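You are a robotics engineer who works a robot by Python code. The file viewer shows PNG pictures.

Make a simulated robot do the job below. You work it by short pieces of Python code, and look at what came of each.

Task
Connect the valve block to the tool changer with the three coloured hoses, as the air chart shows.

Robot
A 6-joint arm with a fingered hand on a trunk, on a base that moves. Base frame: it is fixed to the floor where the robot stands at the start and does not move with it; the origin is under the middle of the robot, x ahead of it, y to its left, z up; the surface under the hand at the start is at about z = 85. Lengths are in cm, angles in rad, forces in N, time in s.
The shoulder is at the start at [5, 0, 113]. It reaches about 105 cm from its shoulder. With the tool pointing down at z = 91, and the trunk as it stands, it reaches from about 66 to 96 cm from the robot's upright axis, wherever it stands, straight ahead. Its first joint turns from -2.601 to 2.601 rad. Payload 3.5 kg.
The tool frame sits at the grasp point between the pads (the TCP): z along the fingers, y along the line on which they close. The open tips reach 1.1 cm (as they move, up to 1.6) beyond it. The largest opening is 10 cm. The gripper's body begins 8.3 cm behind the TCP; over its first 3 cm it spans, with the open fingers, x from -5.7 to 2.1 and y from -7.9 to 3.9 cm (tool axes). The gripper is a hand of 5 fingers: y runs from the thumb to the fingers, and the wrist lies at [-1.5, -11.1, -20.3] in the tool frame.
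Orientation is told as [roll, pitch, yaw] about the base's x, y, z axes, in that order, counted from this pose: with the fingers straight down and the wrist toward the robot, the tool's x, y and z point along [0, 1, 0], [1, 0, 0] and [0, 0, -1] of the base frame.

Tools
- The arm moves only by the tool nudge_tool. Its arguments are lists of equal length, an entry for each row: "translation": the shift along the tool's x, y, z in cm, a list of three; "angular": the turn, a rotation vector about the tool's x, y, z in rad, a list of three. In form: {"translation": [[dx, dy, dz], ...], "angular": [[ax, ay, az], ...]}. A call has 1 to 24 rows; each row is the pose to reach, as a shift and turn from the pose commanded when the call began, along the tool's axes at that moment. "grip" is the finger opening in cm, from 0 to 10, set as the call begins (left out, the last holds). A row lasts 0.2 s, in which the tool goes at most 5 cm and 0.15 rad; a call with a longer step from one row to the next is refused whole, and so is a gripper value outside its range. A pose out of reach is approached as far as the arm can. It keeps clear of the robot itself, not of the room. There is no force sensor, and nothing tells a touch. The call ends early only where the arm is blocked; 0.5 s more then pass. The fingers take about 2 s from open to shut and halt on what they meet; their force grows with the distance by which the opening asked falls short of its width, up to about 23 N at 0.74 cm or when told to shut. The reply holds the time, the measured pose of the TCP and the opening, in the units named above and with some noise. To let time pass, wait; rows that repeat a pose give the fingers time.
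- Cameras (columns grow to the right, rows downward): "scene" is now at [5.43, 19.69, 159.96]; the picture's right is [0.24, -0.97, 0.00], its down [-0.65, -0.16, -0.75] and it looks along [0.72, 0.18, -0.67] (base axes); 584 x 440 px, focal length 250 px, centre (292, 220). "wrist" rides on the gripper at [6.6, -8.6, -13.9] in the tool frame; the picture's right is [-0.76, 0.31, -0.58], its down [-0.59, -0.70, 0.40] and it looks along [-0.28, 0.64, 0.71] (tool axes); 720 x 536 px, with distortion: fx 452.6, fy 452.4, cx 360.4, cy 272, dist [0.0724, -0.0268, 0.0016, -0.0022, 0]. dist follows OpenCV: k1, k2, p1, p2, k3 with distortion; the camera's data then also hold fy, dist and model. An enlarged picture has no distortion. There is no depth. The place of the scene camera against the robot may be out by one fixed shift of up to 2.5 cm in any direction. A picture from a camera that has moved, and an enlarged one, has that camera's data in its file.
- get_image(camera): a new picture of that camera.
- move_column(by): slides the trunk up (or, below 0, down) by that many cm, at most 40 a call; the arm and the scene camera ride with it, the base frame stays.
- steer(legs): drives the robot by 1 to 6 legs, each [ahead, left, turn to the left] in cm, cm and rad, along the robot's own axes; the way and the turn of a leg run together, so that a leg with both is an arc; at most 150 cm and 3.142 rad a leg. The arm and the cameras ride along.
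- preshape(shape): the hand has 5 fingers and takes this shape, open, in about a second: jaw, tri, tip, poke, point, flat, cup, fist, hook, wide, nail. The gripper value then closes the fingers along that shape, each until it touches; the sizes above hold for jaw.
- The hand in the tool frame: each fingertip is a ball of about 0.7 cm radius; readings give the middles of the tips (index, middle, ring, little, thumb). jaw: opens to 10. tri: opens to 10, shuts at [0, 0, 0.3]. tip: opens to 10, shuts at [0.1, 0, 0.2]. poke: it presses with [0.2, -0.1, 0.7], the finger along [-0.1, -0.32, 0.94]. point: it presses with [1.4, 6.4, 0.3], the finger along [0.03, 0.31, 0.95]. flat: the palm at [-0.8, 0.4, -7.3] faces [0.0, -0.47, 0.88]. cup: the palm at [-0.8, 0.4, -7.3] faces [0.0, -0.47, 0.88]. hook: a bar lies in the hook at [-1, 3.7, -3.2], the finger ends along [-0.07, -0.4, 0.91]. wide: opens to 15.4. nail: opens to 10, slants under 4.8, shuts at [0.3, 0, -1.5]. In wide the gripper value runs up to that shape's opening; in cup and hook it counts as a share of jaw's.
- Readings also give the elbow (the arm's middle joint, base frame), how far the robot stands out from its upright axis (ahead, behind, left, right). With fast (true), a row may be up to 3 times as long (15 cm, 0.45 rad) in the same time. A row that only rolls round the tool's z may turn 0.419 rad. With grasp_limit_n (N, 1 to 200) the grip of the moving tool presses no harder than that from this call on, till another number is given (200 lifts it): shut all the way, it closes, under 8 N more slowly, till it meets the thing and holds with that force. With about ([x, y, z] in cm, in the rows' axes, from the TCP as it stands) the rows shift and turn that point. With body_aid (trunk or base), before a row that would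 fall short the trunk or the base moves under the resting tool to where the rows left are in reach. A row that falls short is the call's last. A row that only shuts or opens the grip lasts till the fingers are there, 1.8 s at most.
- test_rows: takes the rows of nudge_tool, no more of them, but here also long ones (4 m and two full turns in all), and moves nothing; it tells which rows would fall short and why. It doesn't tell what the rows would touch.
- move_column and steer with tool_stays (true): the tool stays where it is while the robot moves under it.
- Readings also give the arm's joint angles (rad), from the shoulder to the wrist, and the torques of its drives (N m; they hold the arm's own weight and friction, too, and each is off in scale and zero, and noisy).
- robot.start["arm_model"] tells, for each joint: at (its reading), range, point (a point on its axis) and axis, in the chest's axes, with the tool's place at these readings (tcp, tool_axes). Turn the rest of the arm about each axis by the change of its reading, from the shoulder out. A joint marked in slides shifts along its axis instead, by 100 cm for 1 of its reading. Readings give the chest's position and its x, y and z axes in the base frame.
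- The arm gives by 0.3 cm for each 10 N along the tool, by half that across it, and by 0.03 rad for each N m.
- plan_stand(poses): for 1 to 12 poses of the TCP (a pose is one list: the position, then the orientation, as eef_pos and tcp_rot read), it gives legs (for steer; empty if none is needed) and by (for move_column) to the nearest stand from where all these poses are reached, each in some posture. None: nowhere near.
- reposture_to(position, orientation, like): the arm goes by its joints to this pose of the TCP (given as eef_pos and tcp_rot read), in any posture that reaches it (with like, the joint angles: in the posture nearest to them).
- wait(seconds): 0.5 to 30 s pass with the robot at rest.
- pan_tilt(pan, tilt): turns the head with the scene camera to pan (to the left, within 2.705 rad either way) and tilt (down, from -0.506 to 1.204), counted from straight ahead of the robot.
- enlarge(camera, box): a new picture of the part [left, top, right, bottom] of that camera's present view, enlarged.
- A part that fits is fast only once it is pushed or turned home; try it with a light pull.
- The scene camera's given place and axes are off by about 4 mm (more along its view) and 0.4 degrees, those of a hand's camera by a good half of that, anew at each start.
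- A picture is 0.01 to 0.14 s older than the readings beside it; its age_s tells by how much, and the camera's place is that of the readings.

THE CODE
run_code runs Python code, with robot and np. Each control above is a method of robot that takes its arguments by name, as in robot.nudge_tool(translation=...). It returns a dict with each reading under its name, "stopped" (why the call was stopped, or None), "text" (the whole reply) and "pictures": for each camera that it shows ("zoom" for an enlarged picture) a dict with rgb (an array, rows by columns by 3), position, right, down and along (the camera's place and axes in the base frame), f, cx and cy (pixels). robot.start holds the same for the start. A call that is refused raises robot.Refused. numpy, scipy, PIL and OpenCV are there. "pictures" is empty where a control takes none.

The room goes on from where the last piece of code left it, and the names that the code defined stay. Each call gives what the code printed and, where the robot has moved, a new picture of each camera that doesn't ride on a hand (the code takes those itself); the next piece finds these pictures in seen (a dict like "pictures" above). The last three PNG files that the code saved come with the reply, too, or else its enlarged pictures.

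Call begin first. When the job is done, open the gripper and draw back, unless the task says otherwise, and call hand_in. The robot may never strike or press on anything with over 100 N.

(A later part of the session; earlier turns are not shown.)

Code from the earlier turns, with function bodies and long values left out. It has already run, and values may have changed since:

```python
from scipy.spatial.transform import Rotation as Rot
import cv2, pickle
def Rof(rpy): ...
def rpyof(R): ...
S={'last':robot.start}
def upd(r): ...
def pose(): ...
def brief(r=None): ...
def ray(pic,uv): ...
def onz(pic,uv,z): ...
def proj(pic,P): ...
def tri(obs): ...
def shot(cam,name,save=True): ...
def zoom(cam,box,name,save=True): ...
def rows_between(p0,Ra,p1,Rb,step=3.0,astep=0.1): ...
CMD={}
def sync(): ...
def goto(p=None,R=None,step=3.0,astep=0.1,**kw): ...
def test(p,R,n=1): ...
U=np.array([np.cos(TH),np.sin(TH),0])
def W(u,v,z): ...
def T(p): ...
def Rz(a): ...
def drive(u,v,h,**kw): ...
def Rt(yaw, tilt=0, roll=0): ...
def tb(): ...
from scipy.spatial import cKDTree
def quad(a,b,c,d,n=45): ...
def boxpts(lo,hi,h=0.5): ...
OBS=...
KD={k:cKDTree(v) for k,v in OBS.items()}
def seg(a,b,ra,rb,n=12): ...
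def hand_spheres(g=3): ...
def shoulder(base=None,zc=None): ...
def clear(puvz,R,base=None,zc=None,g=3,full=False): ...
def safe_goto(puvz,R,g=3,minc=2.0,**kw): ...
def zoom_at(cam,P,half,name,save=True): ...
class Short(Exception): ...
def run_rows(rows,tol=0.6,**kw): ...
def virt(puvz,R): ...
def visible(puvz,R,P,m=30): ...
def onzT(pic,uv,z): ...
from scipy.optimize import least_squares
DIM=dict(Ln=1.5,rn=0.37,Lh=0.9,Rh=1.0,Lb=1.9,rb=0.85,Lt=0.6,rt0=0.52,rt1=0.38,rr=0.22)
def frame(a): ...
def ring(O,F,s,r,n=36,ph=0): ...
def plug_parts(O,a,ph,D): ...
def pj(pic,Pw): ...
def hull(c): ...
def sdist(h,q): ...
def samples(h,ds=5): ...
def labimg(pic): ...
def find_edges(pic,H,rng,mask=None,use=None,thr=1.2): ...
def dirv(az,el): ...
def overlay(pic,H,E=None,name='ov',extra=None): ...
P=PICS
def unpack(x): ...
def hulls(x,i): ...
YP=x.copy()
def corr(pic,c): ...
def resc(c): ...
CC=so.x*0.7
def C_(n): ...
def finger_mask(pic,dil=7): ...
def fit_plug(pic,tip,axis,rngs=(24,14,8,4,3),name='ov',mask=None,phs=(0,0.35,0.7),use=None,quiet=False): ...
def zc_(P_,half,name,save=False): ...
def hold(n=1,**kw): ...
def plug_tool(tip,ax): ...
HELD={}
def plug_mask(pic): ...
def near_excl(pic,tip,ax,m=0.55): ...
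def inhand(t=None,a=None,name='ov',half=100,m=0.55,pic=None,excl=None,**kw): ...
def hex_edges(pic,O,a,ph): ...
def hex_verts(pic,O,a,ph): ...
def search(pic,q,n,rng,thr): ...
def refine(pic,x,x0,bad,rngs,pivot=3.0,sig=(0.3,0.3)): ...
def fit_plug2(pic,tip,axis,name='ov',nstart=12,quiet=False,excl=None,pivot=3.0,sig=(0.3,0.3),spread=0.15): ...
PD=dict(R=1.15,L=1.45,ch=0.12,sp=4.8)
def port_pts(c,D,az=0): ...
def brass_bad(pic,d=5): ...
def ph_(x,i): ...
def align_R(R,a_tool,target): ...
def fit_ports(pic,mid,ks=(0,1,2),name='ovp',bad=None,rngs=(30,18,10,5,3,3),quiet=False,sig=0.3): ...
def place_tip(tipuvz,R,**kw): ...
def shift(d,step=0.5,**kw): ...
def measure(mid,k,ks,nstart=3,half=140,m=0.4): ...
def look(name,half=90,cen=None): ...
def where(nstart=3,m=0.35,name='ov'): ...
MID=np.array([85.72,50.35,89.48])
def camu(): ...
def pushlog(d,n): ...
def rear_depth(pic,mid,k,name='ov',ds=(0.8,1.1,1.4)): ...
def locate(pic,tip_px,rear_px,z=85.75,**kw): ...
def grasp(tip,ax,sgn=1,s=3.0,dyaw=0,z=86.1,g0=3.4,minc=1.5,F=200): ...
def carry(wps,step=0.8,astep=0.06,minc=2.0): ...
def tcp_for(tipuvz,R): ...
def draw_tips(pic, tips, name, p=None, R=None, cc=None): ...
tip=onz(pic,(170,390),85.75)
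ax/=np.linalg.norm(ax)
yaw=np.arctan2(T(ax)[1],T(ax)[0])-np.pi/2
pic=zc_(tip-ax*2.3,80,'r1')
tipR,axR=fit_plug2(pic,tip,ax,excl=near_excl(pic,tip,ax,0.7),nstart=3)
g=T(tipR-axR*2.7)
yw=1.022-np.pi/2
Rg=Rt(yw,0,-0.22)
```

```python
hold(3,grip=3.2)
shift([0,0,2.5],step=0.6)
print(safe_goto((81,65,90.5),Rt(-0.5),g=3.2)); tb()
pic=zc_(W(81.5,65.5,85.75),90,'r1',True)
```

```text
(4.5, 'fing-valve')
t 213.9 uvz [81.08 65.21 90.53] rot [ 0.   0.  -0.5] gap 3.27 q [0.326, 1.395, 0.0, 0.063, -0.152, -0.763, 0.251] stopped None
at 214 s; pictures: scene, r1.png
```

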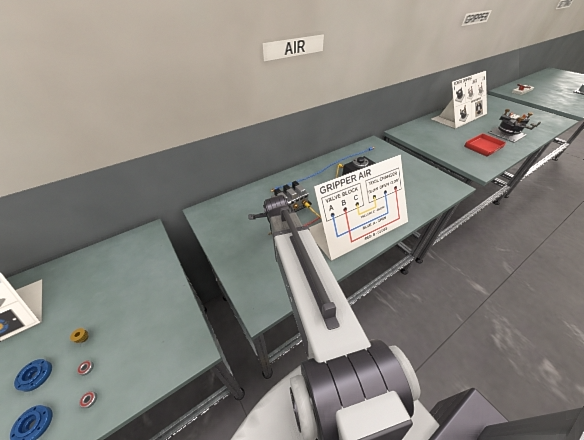

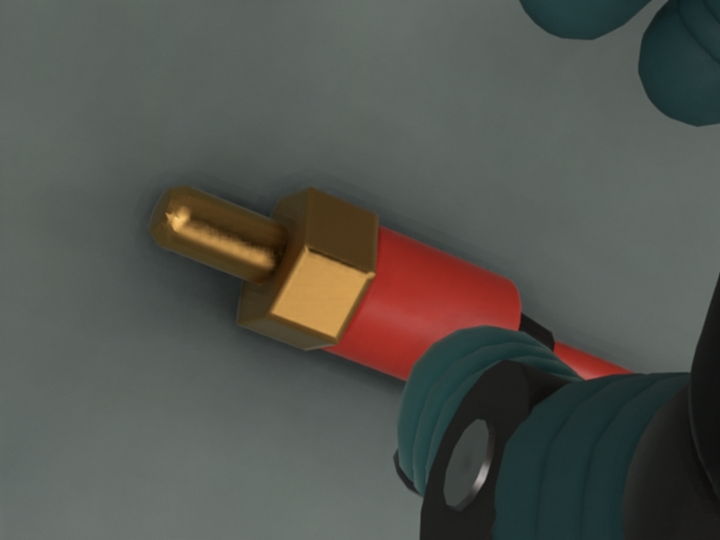

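```python
tipR,axR=locate(pic,(160,215),(500,335))
grasp(tipR,axR,s=2.8,z=86.08,F=9)
inhand(nstart=3,name='ov0')
shift([0,0,1.2],step=0.3); shift([0,-0.3,2],step=0.5); hold(5); tb(); print(S['last']['fingertips']); inhand(nstart=3,name='ov1')
```

```text
plug tip [82.01 67.72 85.65] az 1.258 el -0.004 ph 0.38 score 221/239 alts [(215, np.float64(1.26), np.float64(-0.0)), (215, np.float64(1.26), np.float64(-0.0)), (157, np.float64(1.26), np.float64(-0.0))]
(4.3, 'fing-valve')
(4.0, 'fing-valve')
t 217.5 uvz [81.13 65.04 86.52] rot [ 0.   -0.   -0.31] gap 2.04 q [0.365, 1.325, 0.0, 0.075, 0.049, -0.679, -0.079] stopped None
t 218.1 uvz [81.11 65.13 86.23] rot [ 0.   -0.   -0.31] gap 2.09 q [0.365, 1.319, 0.0, 0.075, 0.049, -0.674, -0.079] stopped None
[81.2  65.33 86.33]
t 220.2 uvz [81.12 65.12 86.2 ] rot [ 0.   -0.   -0.31] gap 1.2 q [0.365, 1.319, 0.0, 0.075, 0.049, -0.674, -0.08] stopped None
[[0.85, 1.18, 0.3], [-0.91, 1.22, 0.3], [-2.25, -2.0, -5.23], [-3.08, -1.84, -6.09], [-0.08, -1.3, 0.17]]
plug tip [82.08 67.69 85.77] az 1.267 el -0.001 ph 0.36 score 184/206 alts [(180, np.float64(1.27), np.float64(-0.0)), (179, np.float64(1.27), np.float64(-0.0)), (155, np.float64(1.26), np.float64(-0.01))]
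in tool: tip [2.74 0.12 0.43] axis [1.0, -0.009, 0.003]
t 224.0 uvz [81.1  64.84 89.27] rot [ 0.   -0.   -0.31] gap 1.42 q [0.37, 1.375, 0.0, 0.068, 0.049, -0.73, -0.08] stopped None
[[0.85, 1.18, 0.3], [-0.91, 1.22, 0.3], [-2.32, -1.92, -5.5], [-3.19, -1.68, -6.2], [-0.08, -1.3, 0.17]]
plug tip [82.07 67.39 88.79] az 1.270 el 0.034 ph 0.44 score 186/209 alts [(181, np.float64(1.27), np.float64(0.03)), (177, np.float64(1.27), np.float64(0.03)), (176, np.float64(1.27), np.float64(0.03))]
in tool: tip [2.72 0.14 0.49] axis [0.999, -0.013, -0.032]
at 224 s; pictures: scene, ov.png, ov0.png, ov1.png
```

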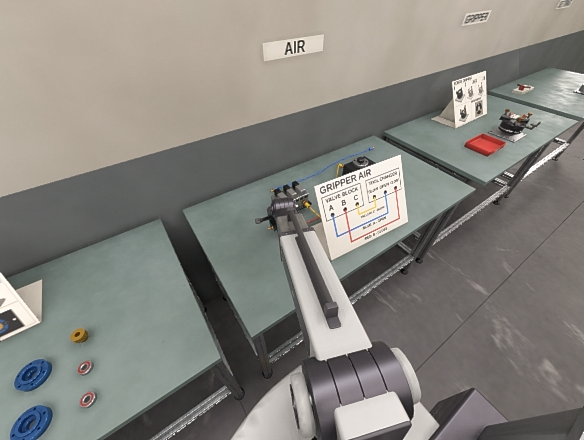

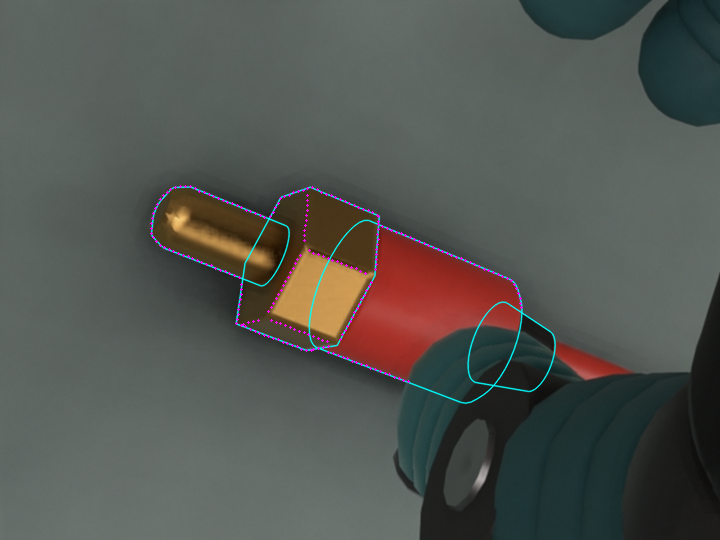

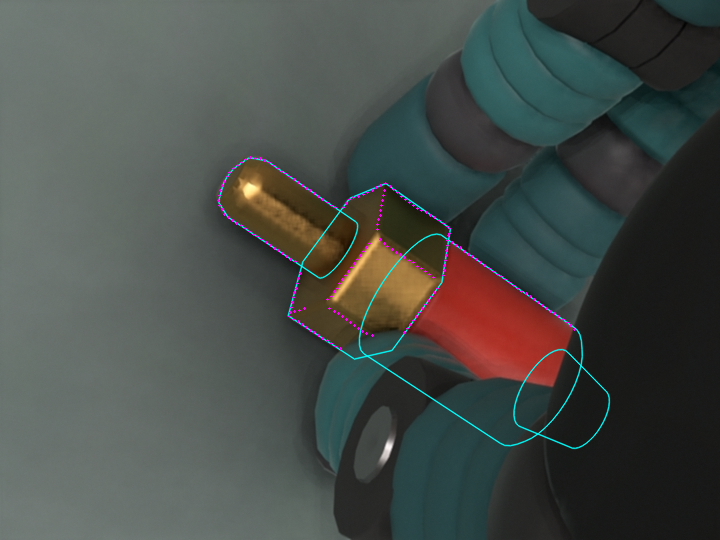

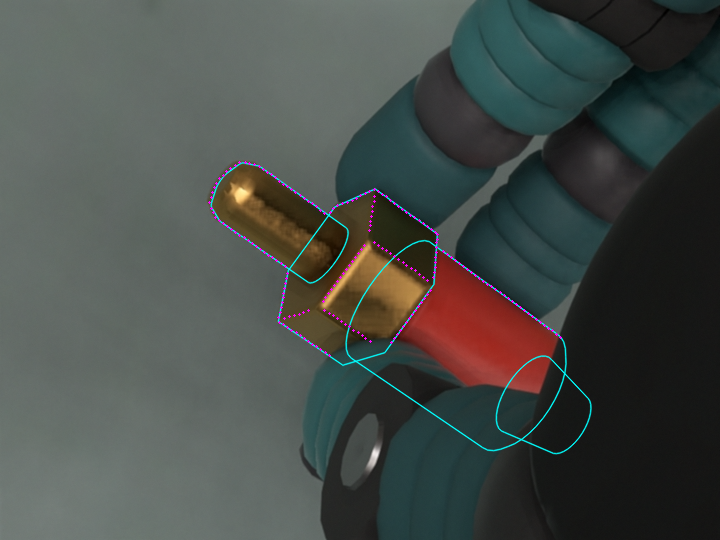

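```python
carry([((80.5,62,91),Rt(-0.7)),((80.3,59,91.5),Rt(-1.05,0,-0.05))])
inhand(nstart=3,name='ov0')
carry([((80.3,56,91.5),Rt(-1.35,0,-0.1))])
inhand(nstart=3,name='ov1')
shot('wrist','w34')
```

```text
(4.1, 'fing-valve') [80.62 61.99 91.1 ] gap 1.41 tipdist 2.50 [[0.85, 1.18, 0.3], [-0.91, 1.22, 0.3], [-0.08, -1.3, 0.17]]
(3.6, 'fing-valve') [80.38 59.05 91.66] gap 1.42 tipdist 2.50 [[0.85, 1.18, 0.3], [-0.88, 1.22, 0.39], [-0.08, -1.3, 0.17]]
plug tip [82.62 60.47 91.22] az 0.540 el 0.051 ph 0.33 score 186/210 alts [(178, np.float64(0.54), np.float64(0.05)), (178, np.float64(0.54), np.float64(0.05)), (172, np.float64(0.53), np.float64(0.04))]
in tool: tip [ 2.65 -0.14  0.44] axis [0.999, -0.018, -0.05]
(3.4, 'fing-valve') [80.27 56.03 91.63] gap 1.41 tipdist 2.61 [[0.89, 1.19, 0.27], [-0.76, 1.23, 0.33], [0.1, -1.4, 0.25]]
plug tip [82.85 56.4  91.  ] az 0.150 el -0.028 ph 0.33 score 161/184 alts [(155, np.float64(0.15), np.float64(-0.03)), (155, np.float64(0.15), np.float64(-0.03)), (137, np.float64(0.14), np.float64(-0.04))]
in tool: tip [2.6  0.13 0.66] axis [0.997, 0.064, 0.041]
at 229 s; pictures: scene, ov0.png, ov1.png, w34.png
```

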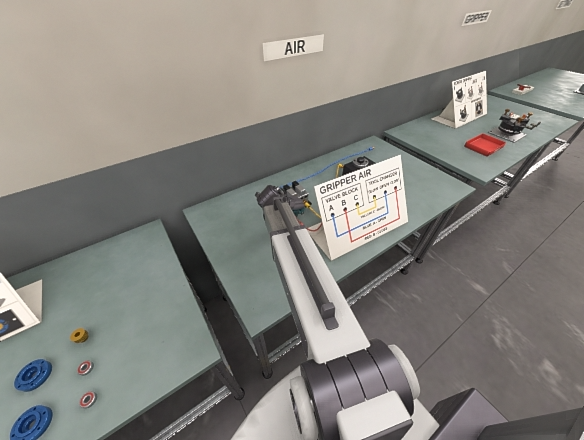

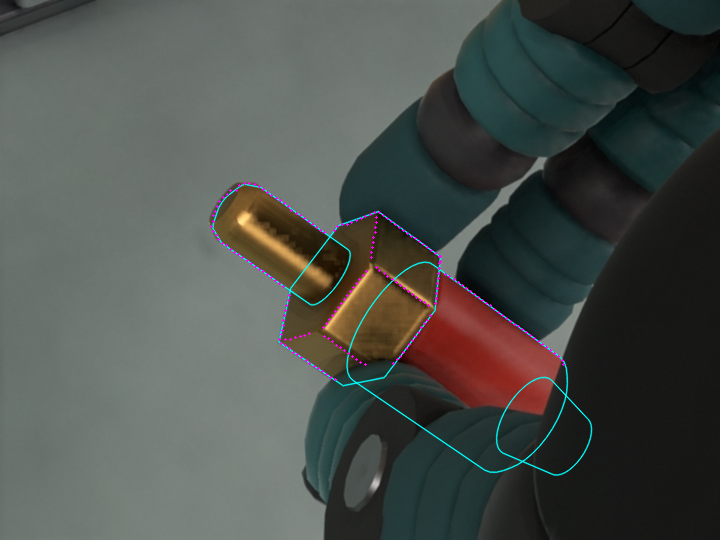

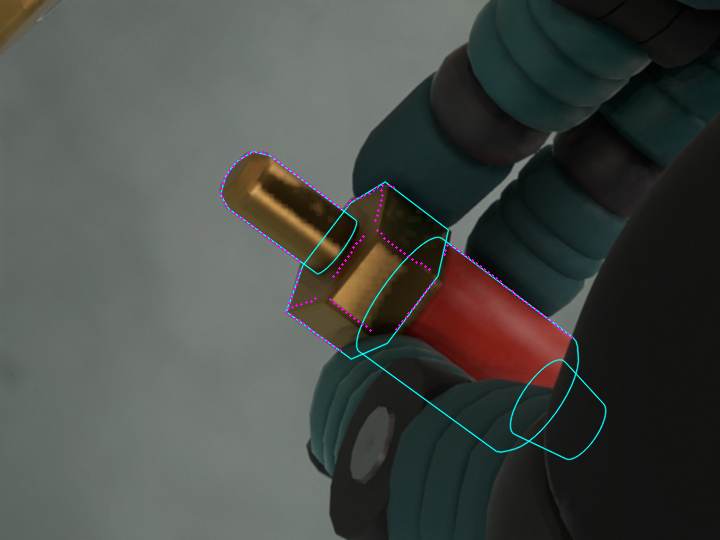

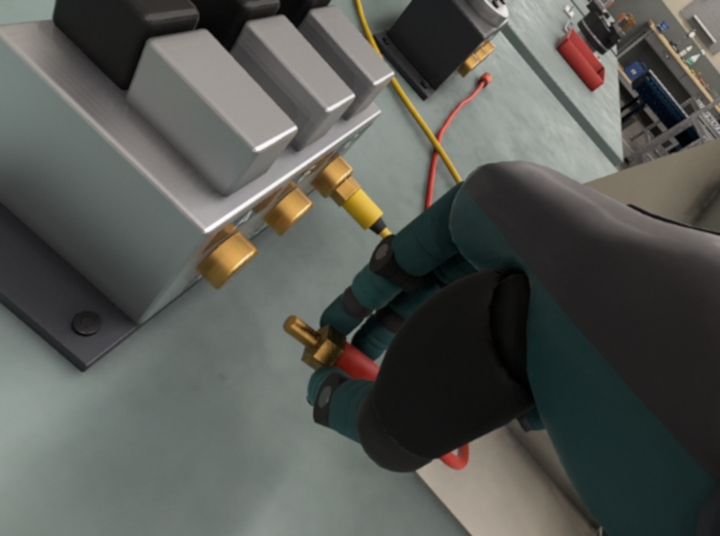

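```python
hold(2,grip=0,grasp_limit_n=13)
Rins=align_R(Rt(-np.pi/2,0,-0.12),HELD['a'],U)
carry([(tcp_for((84.2,53.3,90.3),Rins),Rins)],step=0.6)
inhand(nstart=3,name='ov0')
Rins=align_R(Rt(-np.pi/2,0,-0.12),HELD['a'],U)
carry([(tcp_for((84.3,50.4,89.5),Rins),Rins)],step=0.5)
shot('wrist','w35')
VBm,rel,ax=measure(MID,1,(0,1),half=170)
```

```text
(2.4, 'fing-valve') [81.57 53.37 90.9 ] gap 1.26 tipdist 2.52 [[0.79, 1.18, 0.28], [-0.88, 1.13, 0.3], [0.11, -1.37, 0.35]]
plug tip [84.34 53.37 90.38] az 0.014 el 0.042 ph 0.26 score 179/199 alts [(173, np.float64(0.01), np.float64(0.04)), (173, np.float64(0.01), np.float64(0.04)), (143, np.float64(-0.04), np.float64(-0.02))]
in tool: tip [2.74 0.1  0.63] axis [0.999, 0.051, -0.001]
(2.4, 'fing-valve') [81.58 50.43 90.13] gap 1.26 tipdist 2.52 [[0.79, 1.18, 0.28], [-0.88, 1.13, 0.3], [0.11, -1.37, 0.35]]
plug tip [84.16 50.34 89.5 ] az -0.054 el -0.079 ph 0.27 score 168/190 alts [(161, np.float64(-0.06), np.float64(-0.08)), (149, np.float64(0.0), np.float64(-0.01)), (149, np.float64(0.0), np.float64(-0.01))]
in tool: tip [2.58 0.15 0.64] axis [0.991, 0.101, 0.087]
mid port [85.61 50.39 89.54] score 98/113 sd [0.   0.01 0.01]
REL tip-port [-1.44 -0.04 -0.04] axis [0.995, -0.054, -0.079]
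at 233 s; pictures: scene, w35.png, ov.png, ovp.png
```

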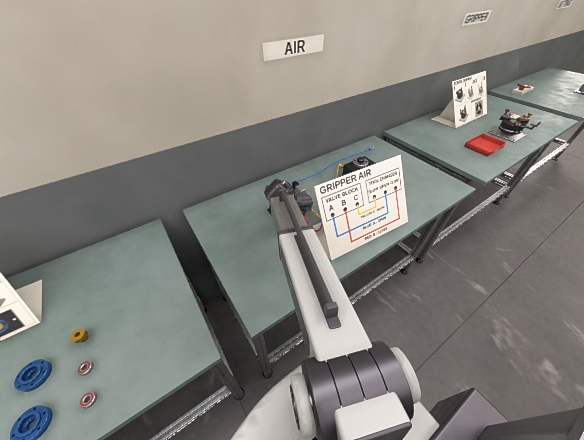

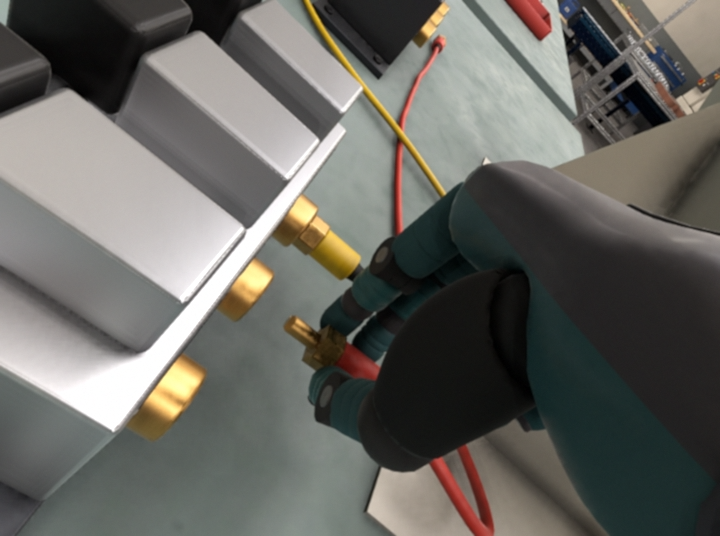

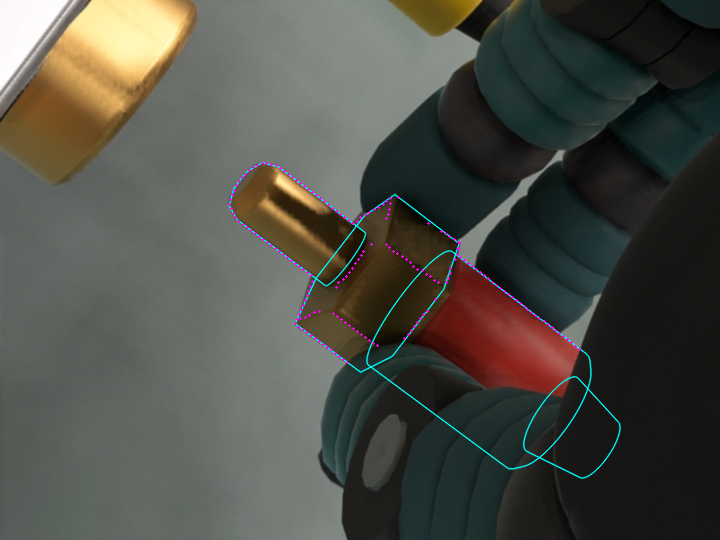

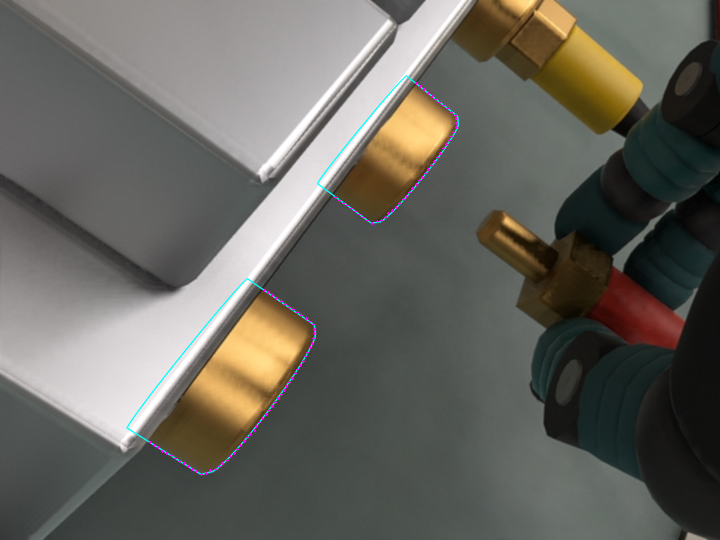

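```python
p,R=pose(); pic=zc_(p+R@np.array([1.0,0.1,0.6]),68,'ih',True)
for a0 in([0.999,0.05,0.0],[0.99,0.1,0.087]):
    tip,ax=inhand(t=[2.65,0.1,0.6],a=a0,pic=pic,nstart=6,m=0.3,spread=0.05); print(T(tip)-VBm)
```

```text
plug tip [84.19 50.52 89.71] az 0.001 el -0.012 ph 0.27 score 251/292 alts [(233, np.float64(-0.01), np.float64(-0.02)), (231, np.float64(-0.06), np.float64(-0.09)), (229, np.float64(-0.06), np.float64(-0.08)), (200, np.float64(-0.06), np.float64(-0.09))]
in tool: tip [2.61 0.01 0.41] axis [0.998, 0.055, 0.015]
[-1.42  0.13  0.18]
plug tip [84.2  50.54 89.74] az -0.003 el -0.015 ph 0.27 score 252/295 alts [(235, np.float64(-0.01), np.float64(-0.02)), (234, np.float64(-0.06), np.float64(-0.09)), (200, np.float64(-0.06), np.float64(-0.09)), (152, np.float64(-0.25), np.float64(-0.3))]
in tool: tip [ 2.63 -0.01  0.38] axis [0.998, 0.058, 0.019]
[-1.41  0.15  0.2 ]
at 233 s; pictures: ih.png, ov.png
```

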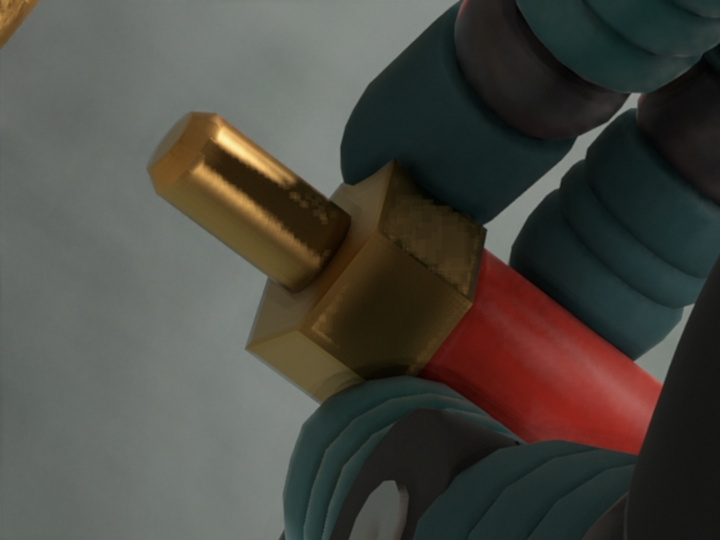

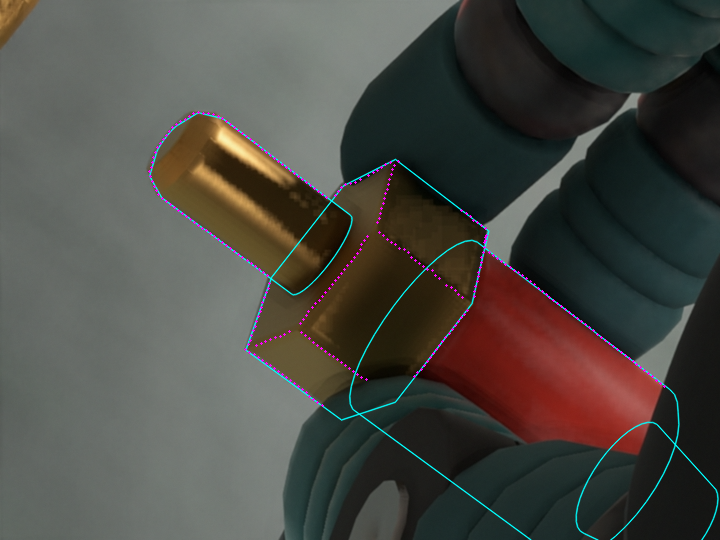

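```python
DIM.update(tf=0.22,tl=0.14)
def plug_parts(O,a,ph,D):
    F=frame(a); s1=D['Ln'];s2=s1+D['Lh'];s3=s2+D['Lb'];s4=s3+D['Lt'];rn=D['rn']
    return {'nip':np.vstack([ring(O,F,0,D['tf'],24),ring(O,F,D['tl'],rn,24),ring(O,F,s1,rn,24)]),
      'hex':np.vstack([ring(O,F,s1,D['Rh'],6,ph),ring(O,F,s2,D['Rh'],6,ph)]),
      'body':np.vstack([ring(O,F,s2,D['rb']),ring(O,F,s3-0.08,D['rb']),ring(O,F,s3,D['rb']-0.08)]),
      'boot':np.vstack([ring(O,F,s3,D['rt0'],16),ring(O,F,s4,D['rt1'],16)])}
names=['y1','y2','y3']; keys=['Ln','rn','Lh','Rh','Lb','rb','Lt','tf','tl']
x=YP.copy(); x[6:15]=[DIM[k] for k in keys]
for rng in [4,3,3]:
    E=[find_edges(P[n],hulls(x,i),rng) for i,n in enumerate(names)]
    def res(x):
        r=[]
        for i in range(3):
            H=hulls(x,i); r+= [sdist(H[k],q) for k,q in E[i].items() if len(q)]
        return np.concatenate(r+[(x[15:]-YP[15:])/0.2])
    so=least_squares(res,x,loss='soft_l1',f_scale=0.7,x_scale=np.r_[[.01]*15,[1]*6],max_nfev=30); x=so.x
print(dict(zip(keys,np.round(x[6:15],3).tolist()))); DIM.update(tf=x[13],tl=x[14],Ln=x[6])
def measure(mid,k,ks,nstart=6,half=140,m=0.35,pname='ovp'):
    p,R=pose(); tip=p+R@HELD['t']; ax=R@HELD['a']
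    pic=zc_(tip-ax*1.7,70,'ih')
    ex=np.zeros(pic['rgb'].shape[:2],np.uint8)
    for kk in range(3): cv2.fillPoly(ex,[hull(pj(pic,port_pts(W(mid[0],mid[1]+(1-kk)*PD['sp'],mid[2]),PD))).astype(np.int32)],1)
    tip,ax=inhand(pic=pic,excl=cv2.dilate(ex,np.ones((9,9),np.uint8)),nstart=nstart,m=m,spread=0.05)
    cen=np.array(mid)+[0,np.mean([(1-kk)*PD['sp'] for kk in ks]),0]
    pic=zc_(W(*cen),half,'pp'); bad=1-near_excl(pic,tip,ax,0.12)
    m_=fit_ports(pic,mid,ks=ks,bad=bad,rngs=(16,8,5,3,3),name=pname)
    rel=T(tip)-(m_+[0,(1-k)*PD['sp'],0]); print('REL tip-port',rel,'axis',np.round(T(ax),3).tolist())
    return m_,rel,ax
shift([0.9,-0.1,-0.14]); tb()
VBm,rel,ax=measure(VBm,1,(0,1),half=170)
```

```text
{'Ln': 1.364, 'rn': 0.35, 'Lh': 0.888, 'Rh': 0.868, 'Lb': 1.989, 'rb': 0.75, 'Lt': 0.671, 'tf': 0.26, 'tl': 0.139}
t 234.0 uvz [82.42 50.5  90.  ] rot [-0.   -0.12 -1.51] gap 1.24 q [0.358, 1.395, 0.0, 0.175, -0.766, -1.164, 1.391] stopped None
plug tip [85.1  50.53 89.47] az 0.042 el 0.004 ph 0.28 score 243/285 alts [(233, np.float64(0.04), np.float64(0.0)), (231, np.float64(0.04), np.float64(-0.0)), (230, np.float64(0.04), np.float64(-0.0)), (221, np.float64(0.04), np.float64(0.01))]
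in tool: tip [2.69 0.06 0.54] axis [1.0, 0.014, -0.005]
mid port [85.68 50.35 89.49] score 83/99 sd [0.01 0.01 0.02]
REL tip-port [-0.58  0.18 -0.02] axis [0.999, 0.042, 0.004]
at 234 s; pictures: scene, ov.png, ovp.png
```

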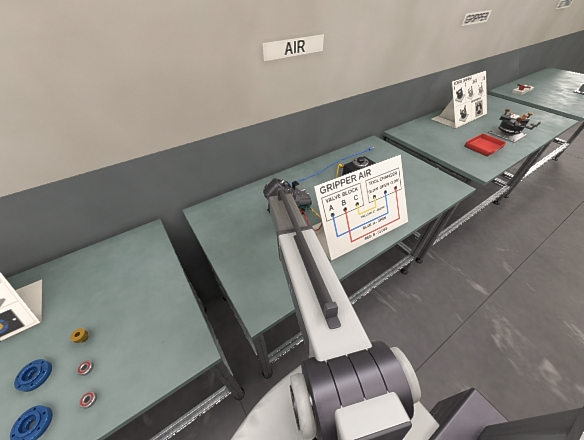

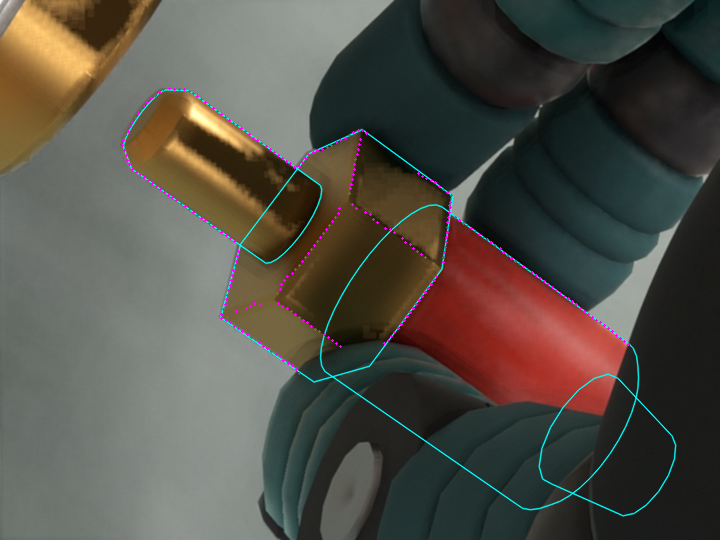

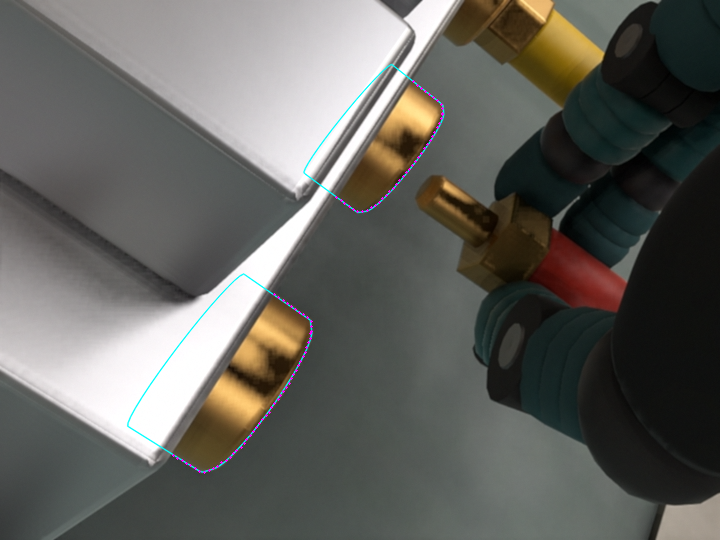

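```python
def correct(rel,ax,du=0,gain=1.0):
    tipc=CMD['p']+CMD['R']@HELD['t']
    c=np.cross(ax,U); dR=Rot.from_rotvec(c*0.9).as_matrix(); Rn=dR@CMD['R']
    tipn=tipc+W(du,-rel[1]*gain,-rel[2]*gain)
    run_rows(rows_between(CMD['p'],CMD['R'],tipn-Rn@HELD['t'],Rn,0.25,0.02))
correct(rel,ax,0.2); tb()
MID=np.array([85.68,50.35,89.49])
VBm,rel,ax=measure(MID,1,(0,1),half=170,nstart=3)
```

```text
t 234.8 uvz [82.73 50.31 89.93] rot [-0.01 -0.12 -1.56] gap 1.24 q [0.353, 1.396, 0.0, 0.185, -0.773, -1.208, 1.424] stopped None
plug tip [85.27 50.23 89.55] az 0.001 el -0.003 ph 0.29 score 239/283 alts [(234, np.float64(-0.0), np.float64(-0.0)), (234, np.float64(-0.0), np.float64(-0.0)), (184, np.float64(-0.0), np.float64(-0.01))]
in tool: tip [2.54 0.06 0.36] axis [1.0, 0.01, -0.009]
mid port [85.63 50.24 89.53] score 70/77 sd [0.01 0.01 0.02]
REL tip-port [-0.36 -0.01  0.01] axis [1.0, 0.001, -0.003]
at 235 s; pictures: scene, ov.png, ovp.png
```

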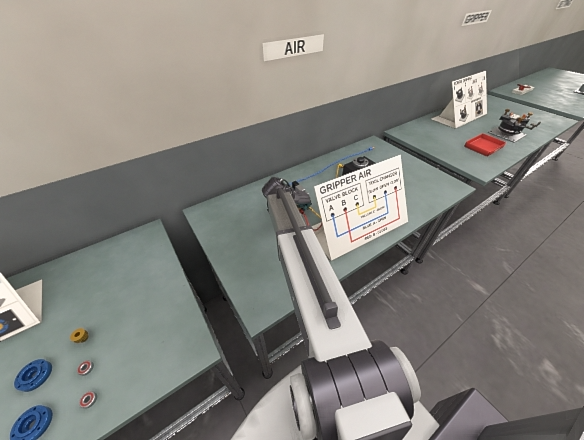

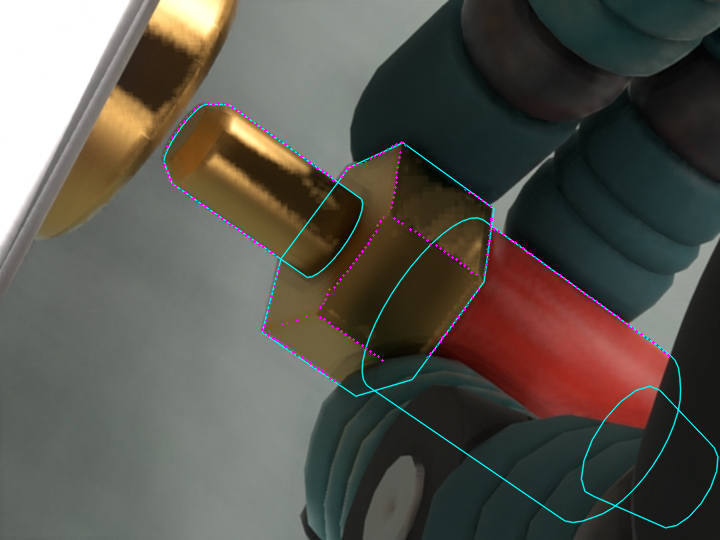

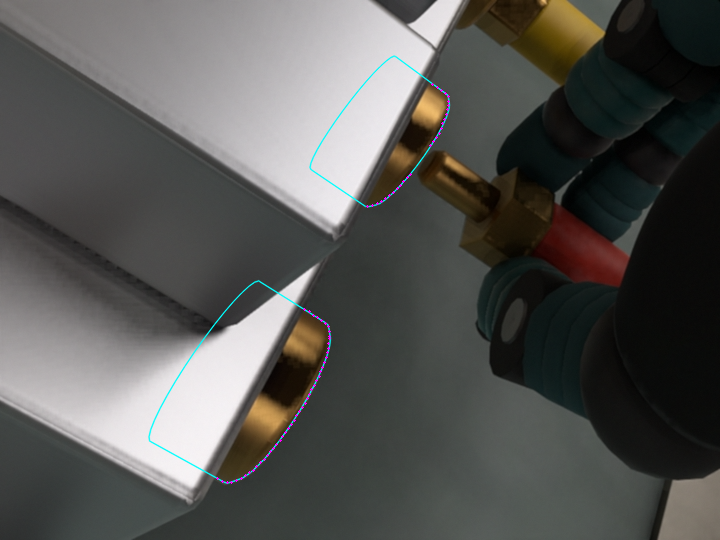

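```python
print(camu(),S['last']['joint torques'])
pushlog([0.3,0,0],3)
look('i1',80)
hold(3,grip=0,grasp_limit_n=200)
pushlog([0.3,0,0],4)
look('i2',80,W(83.5,50.3,89.5))
```

```text
[82.76 50.39 90.06] [0.36, 18.04, -0.34, -7.04, -1.02, -0.01, -0.04]
cmd [82.96 50.26 90.02] tcp(cam) [83.28 50.5  90.04] lag [-0.32 -0.24 -0.02] tq [0.28, 18.25, -0.51, -5.19, -1.01, 0.03, 0.02] gap 1.24
cmd [83.26 50.26 90.02] tcp(cam) [83.39 50.5  90.  ] lag [-0.13 -0.24  0.03] tq [0.37, 19.01, -0.25, -5.4, -1.06, 0.23, 0.02] gap 1.23
cmd [83.56 50.26 90.02] tcp(cam) [83.77 50.49 90.02] lag [-0.22 -0.23 -0.  ] tq [-1.33, 19.81, -0.12, -1.6, -0.79, 0.92, 0.13] gap 1.22
[[0.79, 1.18, 0.28], [-0.93, 1.28, 0.35], [-2.32, -1.92, -5.5], [-3.19, -1.68, -6.2], [-0.12, -1.28, 0.34]] [-1.33, 19.81, -0.12, -1.6, -0.79, 0.92, 0.13]
cmd [83.86 50.26 90.02] tcp(cam) [83.75 50.58 90.02] lag [ 0.11 -0.32  0.  ] tq [-0.8, 20.2, -0.72, -0.57, -0.85, 1.02, 0.06] gap 1.06
cmd [84.16 50.26 90.02] tcp(cam) [83.99 50.47 90.  ] lag [ 0.17 -0.21  0.02] tq [-1.41, 19.71, -0.26, -0.06, -0.77, 1.26, 0.26] gap 1.06
cmd [84.46 50.26 90.02] tcp(cam) [84.28 50.56 90.2 ] lag [ 0.18 -0.3  -0.18] tq [-2.64, 22.27, -0.48, 2.8, -0.69, 1.94, 0.28] gap 1.01
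cmd [84.76 50.26 90.02] tcp(cam) [84.56 50.45 90.06] lag [ 0.2  -0.19 -0.04] tq [-6.28, 23.09, -0.93, 7.04, -0.18, 3.01, 0.5] gap 1.0
[[0.58, 1.09, 0.31], [-1.03, 1.13, 0.28], [-2.32, -1.92, -5.5], [-3.19, -1.68, -6.2], [-0.25, -1.28, 0.31]] [-6.28, 23.09, -0.93, 7.04, -0.18, 3.01, 0.5]
at 242 s; pictures: scene, i1.png, i2.png
```

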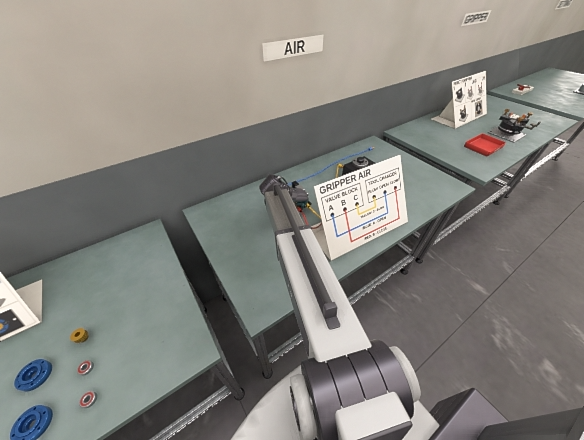

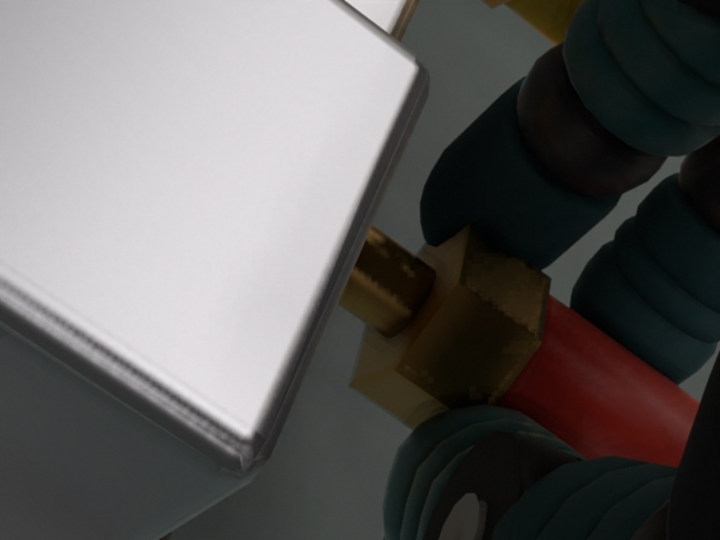

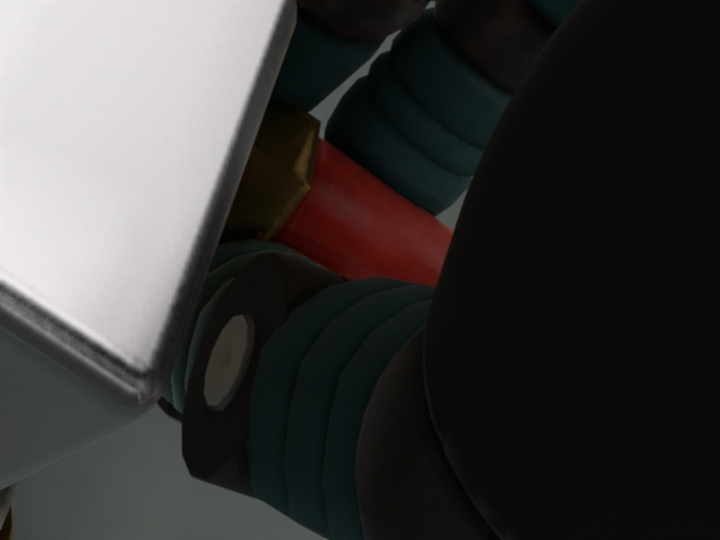

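```python
pushlog([0.2,0,0],3)
pic=look('i2',80,W(83.5,50.3,89.5)); rear_depth(pic,MID,1,'ov0')
pushlog([-0.3,0,0],4)
pic=zc_(W(83.5,50.3,89.5),80,'i3'); rear_depth(pic,MID,1,'ov1')
shift([0.3,0.05,0],step=0.15)
hold(3,grip=2.4); tb()
shift([-0.3,0.5,4.5],step=0.8)
print(safe_goto((80,55,99),Rt(-1.5,0,-0.2),g=2.8,step=1.5)); tb()
pic=zc_(W(84.5,48.5,89.4),100,'c1',True)
```

```text
cmd [84.96 50.26 90.02] tcp(cam) [84.61 50.43 90.16] lag [ 0.35 -0.17 -0.13] tq [-4.68, 22.43, -0.29, 9.18, -0.09, 3.39, 0.5] gap 1.0
cmd [85.16 50.26 90.02] tcp(cam) [84.78 50.51 90.02] lag [ 0.38 -0.25  0.  ] tq [-4.78, 22.8, -0.19, 8.08, -0.26, 3.28, 0.49] gap 0.96
cmd [85.36 50.26 90.02] tcp(cam) [84.92 50.49 90.05] lag [ 0.44 -0.23 -0.03] tq [-6.5, 24.65, -0.48, 12.43, -0.28, 3.93, 0.5] gap 0.96
[[0.58, 1.09, 0.31], [-1.03, 1.13, 0.28], [-2.32, -1.92, -5.5], [-3.19, -1.68, -6.2], [-0.32, -1.25, 0.36]] [-6.5, 24.65, -0.48, 12.43, -0.28, 3.93, 0.5]
cmd [85.06 50.26 90.02] tcp(cam) [84.78 50.38 90.02] lag [ 0.28 -0.12  0.  ] tq [-6.36, 20.57, -1.15, 5.98, 0.09, 2.84, 0.28] gap 0.74
cmd [84.76 50.26 90.02] tcp(cam) [84.85 50.49 90.03] lag [-0.09 -0.23 -0.  ] tq [-3.13, 19.59, -0.85, 1.69, -0.41, 1.74, 0.18] gap 0.73
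cmd [84.46 50.26 90.02] tcp(cam) [84.58 50.48 90.14] lag [-0.12 -0.23 -0.12] tq [-1.95, 18.65, -0.46, -5.66, -0.49, 0.37, 0.04] gap 0.71
cmd [84.16 50.26 90.02] tcp(cam) [84.52 50.47 90.06] lag [-0.36 -0.21 -0.04] tq [0.2, 16.75, -0.72, -11.52, -0.87, -1.23, -0.23] gap 0.7
t 250.1 uvz [84.47 50.37 90.03] rot [-0.01 -0.12 -1.56] gap 2.46 q [0.342, 1.403, 0.0, 0.199, -0.77, -1.216, 1.424] stopped None
(2.6, 'fing-valve')
t 253.3 uvz [79.81 55.05 98.89] rot [ 0.  -0.2 -1.5] gap 2.46 q [0.278, 1.51, 0.0, 0.119, -0.829, -1.274, 1.382] stopped None
at 253 s; pictures: scene, ov0.png, ov1.png, c1.png
```

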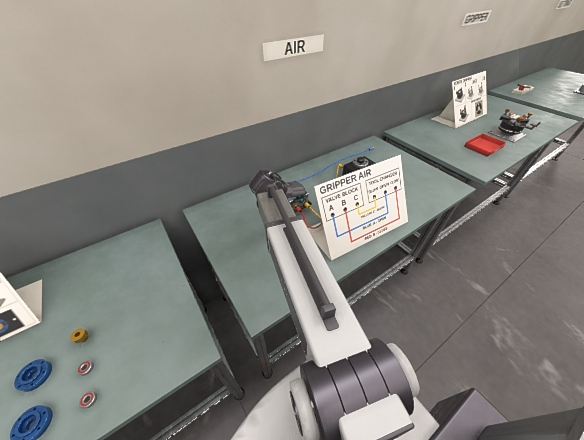

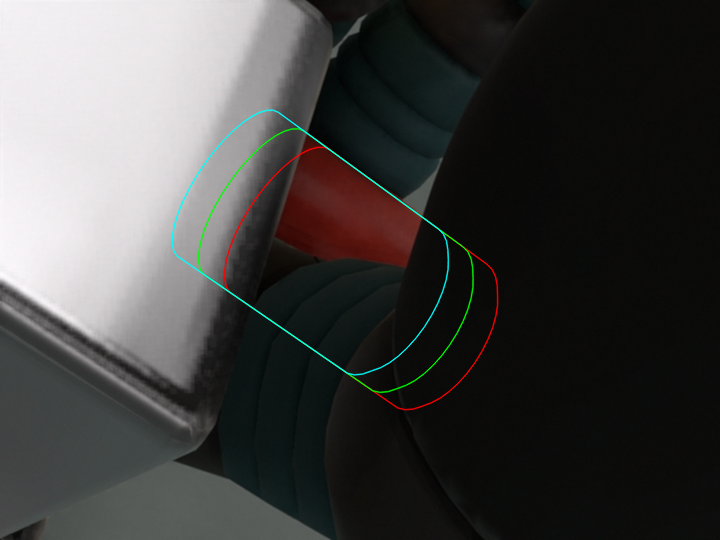

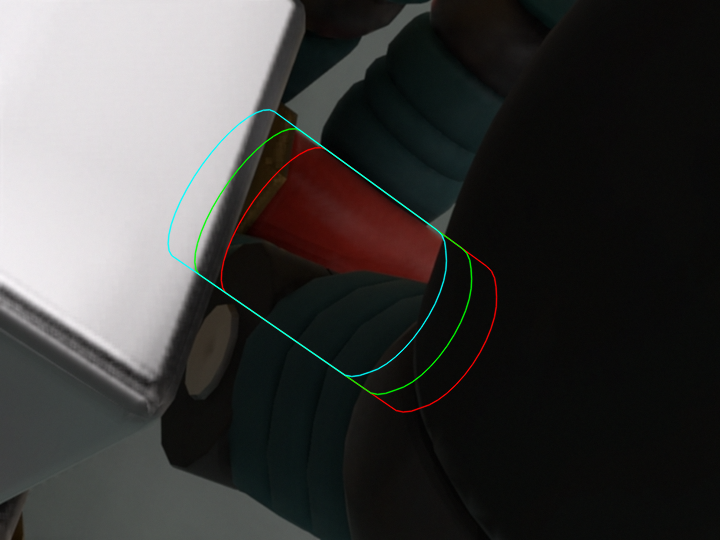

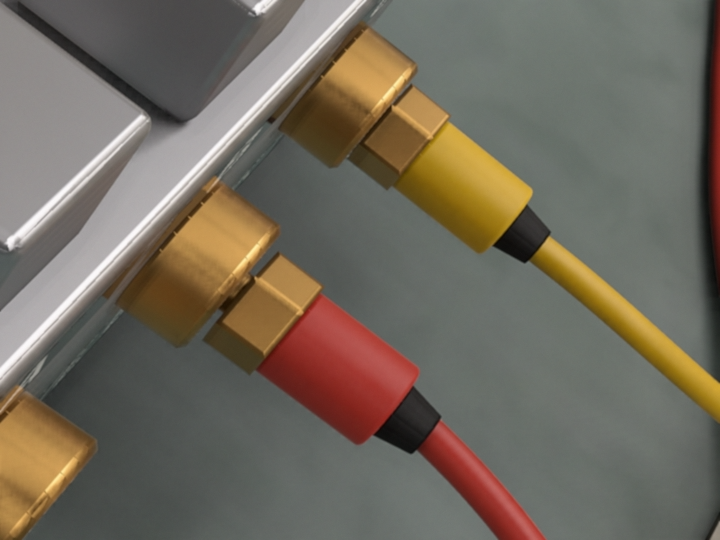

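```python
def gap_view(mid,k,col,name,half=62):
    port=np.array(mid)+[0,(1-k)*PD['sp'],0]
    pic=zc_(W(*(port+[-0.9,0,0])),half,name,True); return pic
s=robot.get_image(camera='wrist')['pictures']['wrist']; print(T(corr(s,CC)['position']))
print(safe_goto((79.2,51,96.5),Rt(-np.pi/2,0,-0.2),g=2.8,step=1.5)); tb()
s=robot.get_image(camera='wrist')['pictures']['wrist']; print(T(corr(s,CC)['position']))
pr=gap_view(MID,1,'r','gr'); py=gap_view(MID,2,'y','gy')
```

```text
[ 85.45  66.88 111.04]
(3.8, 'palm-chart')
t 254.6 uvz [79.19 51.13 96.48] rot [ 0.   -0.2  -1.57] gap 2.47 q [0.339, 1.471, 0.0, 0.134, -0.834, -1.251, 1.415] stopped None
[ 85.54  62.57 108.54]
at 255 s; pictures: scene, gr.png, gy.png
```

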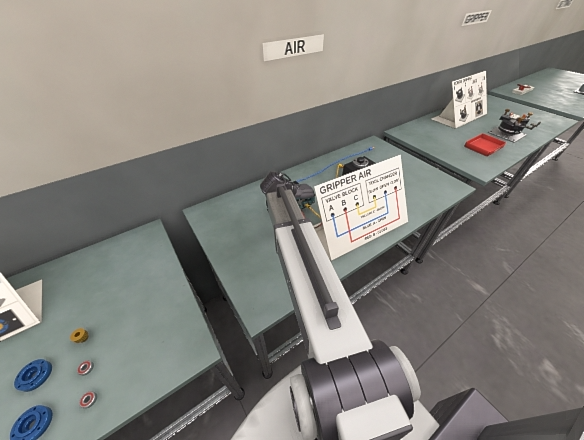

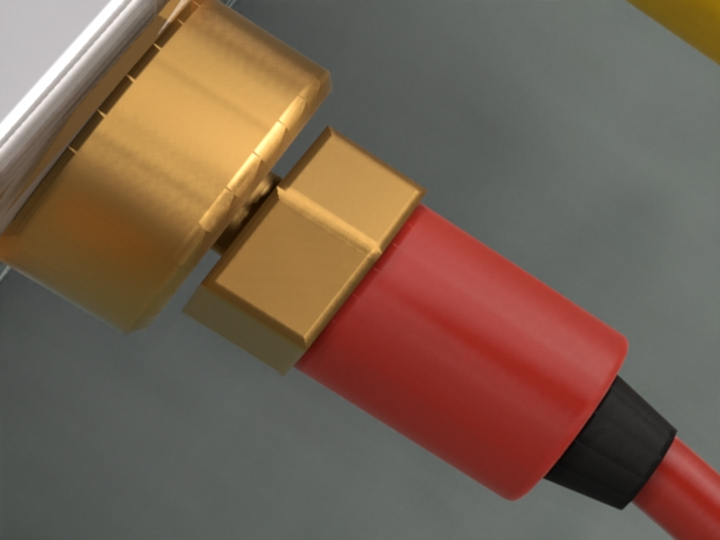

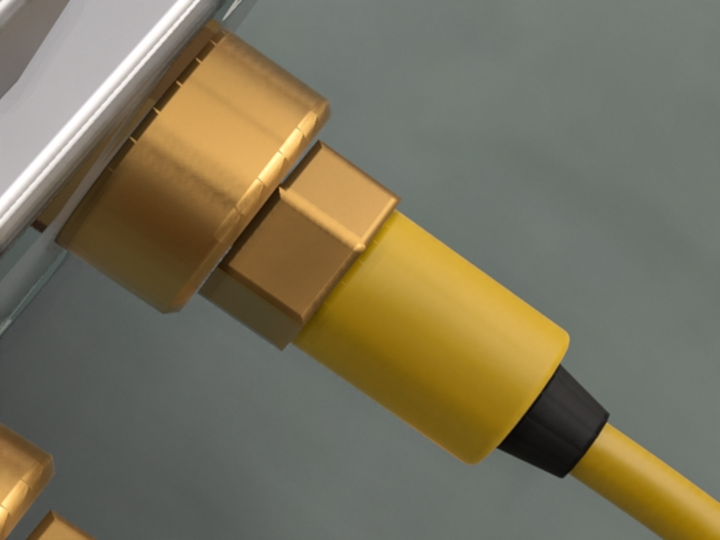

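```python
def regrip_push(mid,k,gap,R,s=3.55,sgn=1,n=5,g0=2.5):
    port=np.array(mid)+[0,(1-k)*PD['sp'],0]; tip=port+[1.364-gap,0,0]
    t=np.array([sgn*s,0,0.3]); tc=tip-T(R@t)
    up=-T(R[:,2])
    print(safe_goto(tc+up*4,R,g=g0,step=1.5,grip=g0,minc=1.2))
    print(safe_goto(tc,R,g=g0,step=0.6,minc=0.3)); tb()
    hold(grip=0,grasp_limit_n=200); hold(3); print(S['last']['fingertips'],camu(),S['last']['joint torques'])
    pushlog([0.2,0,0],n)
regrip_push(MID,1,0.18,Rt(-np.pi/2,0,-0.12),n=5)
pic=look('i2',80,W(83.5,50.3,89.5)); rear_depth(pic,MID,1,'ov0')
```

```text
(2.2, 'fing-valve')
(0.9, 'fing-valve')
t 257.6 uvz [83.32 50.39 89.77] rot [ 0.   -0.12 -1.57] gap 2.53 q [0.347, 1.396, 0.0, 0.188, -0.77, -1.208, 1.445] stopped None
[[0.9, 1.25, 0.21], [-0.94, 0.88, 0.36], [-2.32, -1.89, -5.32], [-3.22, -1.77, -6.21], [-0.06, -1.23, 0.13]] [83.55 50.64 89.86] [-0.24, 18.56, -0.39, -4.5, -1.02, 0.33, 0.09]
cmd [83.51 50.39 89.79] tcp(cam) [83.57 50.62 89.84] lag [-0.06 -0.24 -0.05] tq [-1.33, 20.29, -0.69, -1.04, -0.82, 1.2, 0.19] gap 0.96
cmd [83.71 50.39 89.79] tcp(cam) [83.55 50.69 89.88] lag [ 0.16 -0.3  -0.09] tq [-2.73, 21.77, -0.6, 2.65, -0.6, 2.01, 0.26] gap 0.96
cmd [83.91 50.39 89.79] tcp(cam) [83.58 50.53 89.92] lag [ 0.33 -0.14 -0.14] tq [-4.67, 22.19, -0.67, 5.72, -0.41, 2.62, 0.33] gap 0.96
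cmd [84.11 50.39 89.79] tcp(cam) [83.6  50.67 89.81] lag [ 0.51 -0.28 -0.02] tq [-4.37, 23.01, -0.51, 7.34, -0.26, 3.12, 0.48] gap 0.95
cmd [84.31 50.39 89.79] tcp(cam) [83.79 50.43 89.78] lag [ 0.52 -0.05  0.01] tq [-6.47, 25.05, -0.64, 13.08, -0.37, 4.55, 0.48] gap 0.94
[[0.9, 1.25, 0.21], [-0.92, 0.91, 0.29], [-2.37, -1.88, -5.47], [-3.22, -1.77, -6.21], [-0.23, -1.21, 0.16]] [-6.47, 25.05, -0.64, 13.08, -0.37, 4.55, 0.48]
at 263 s; pictures: scene, i2.png, ov0.png
```

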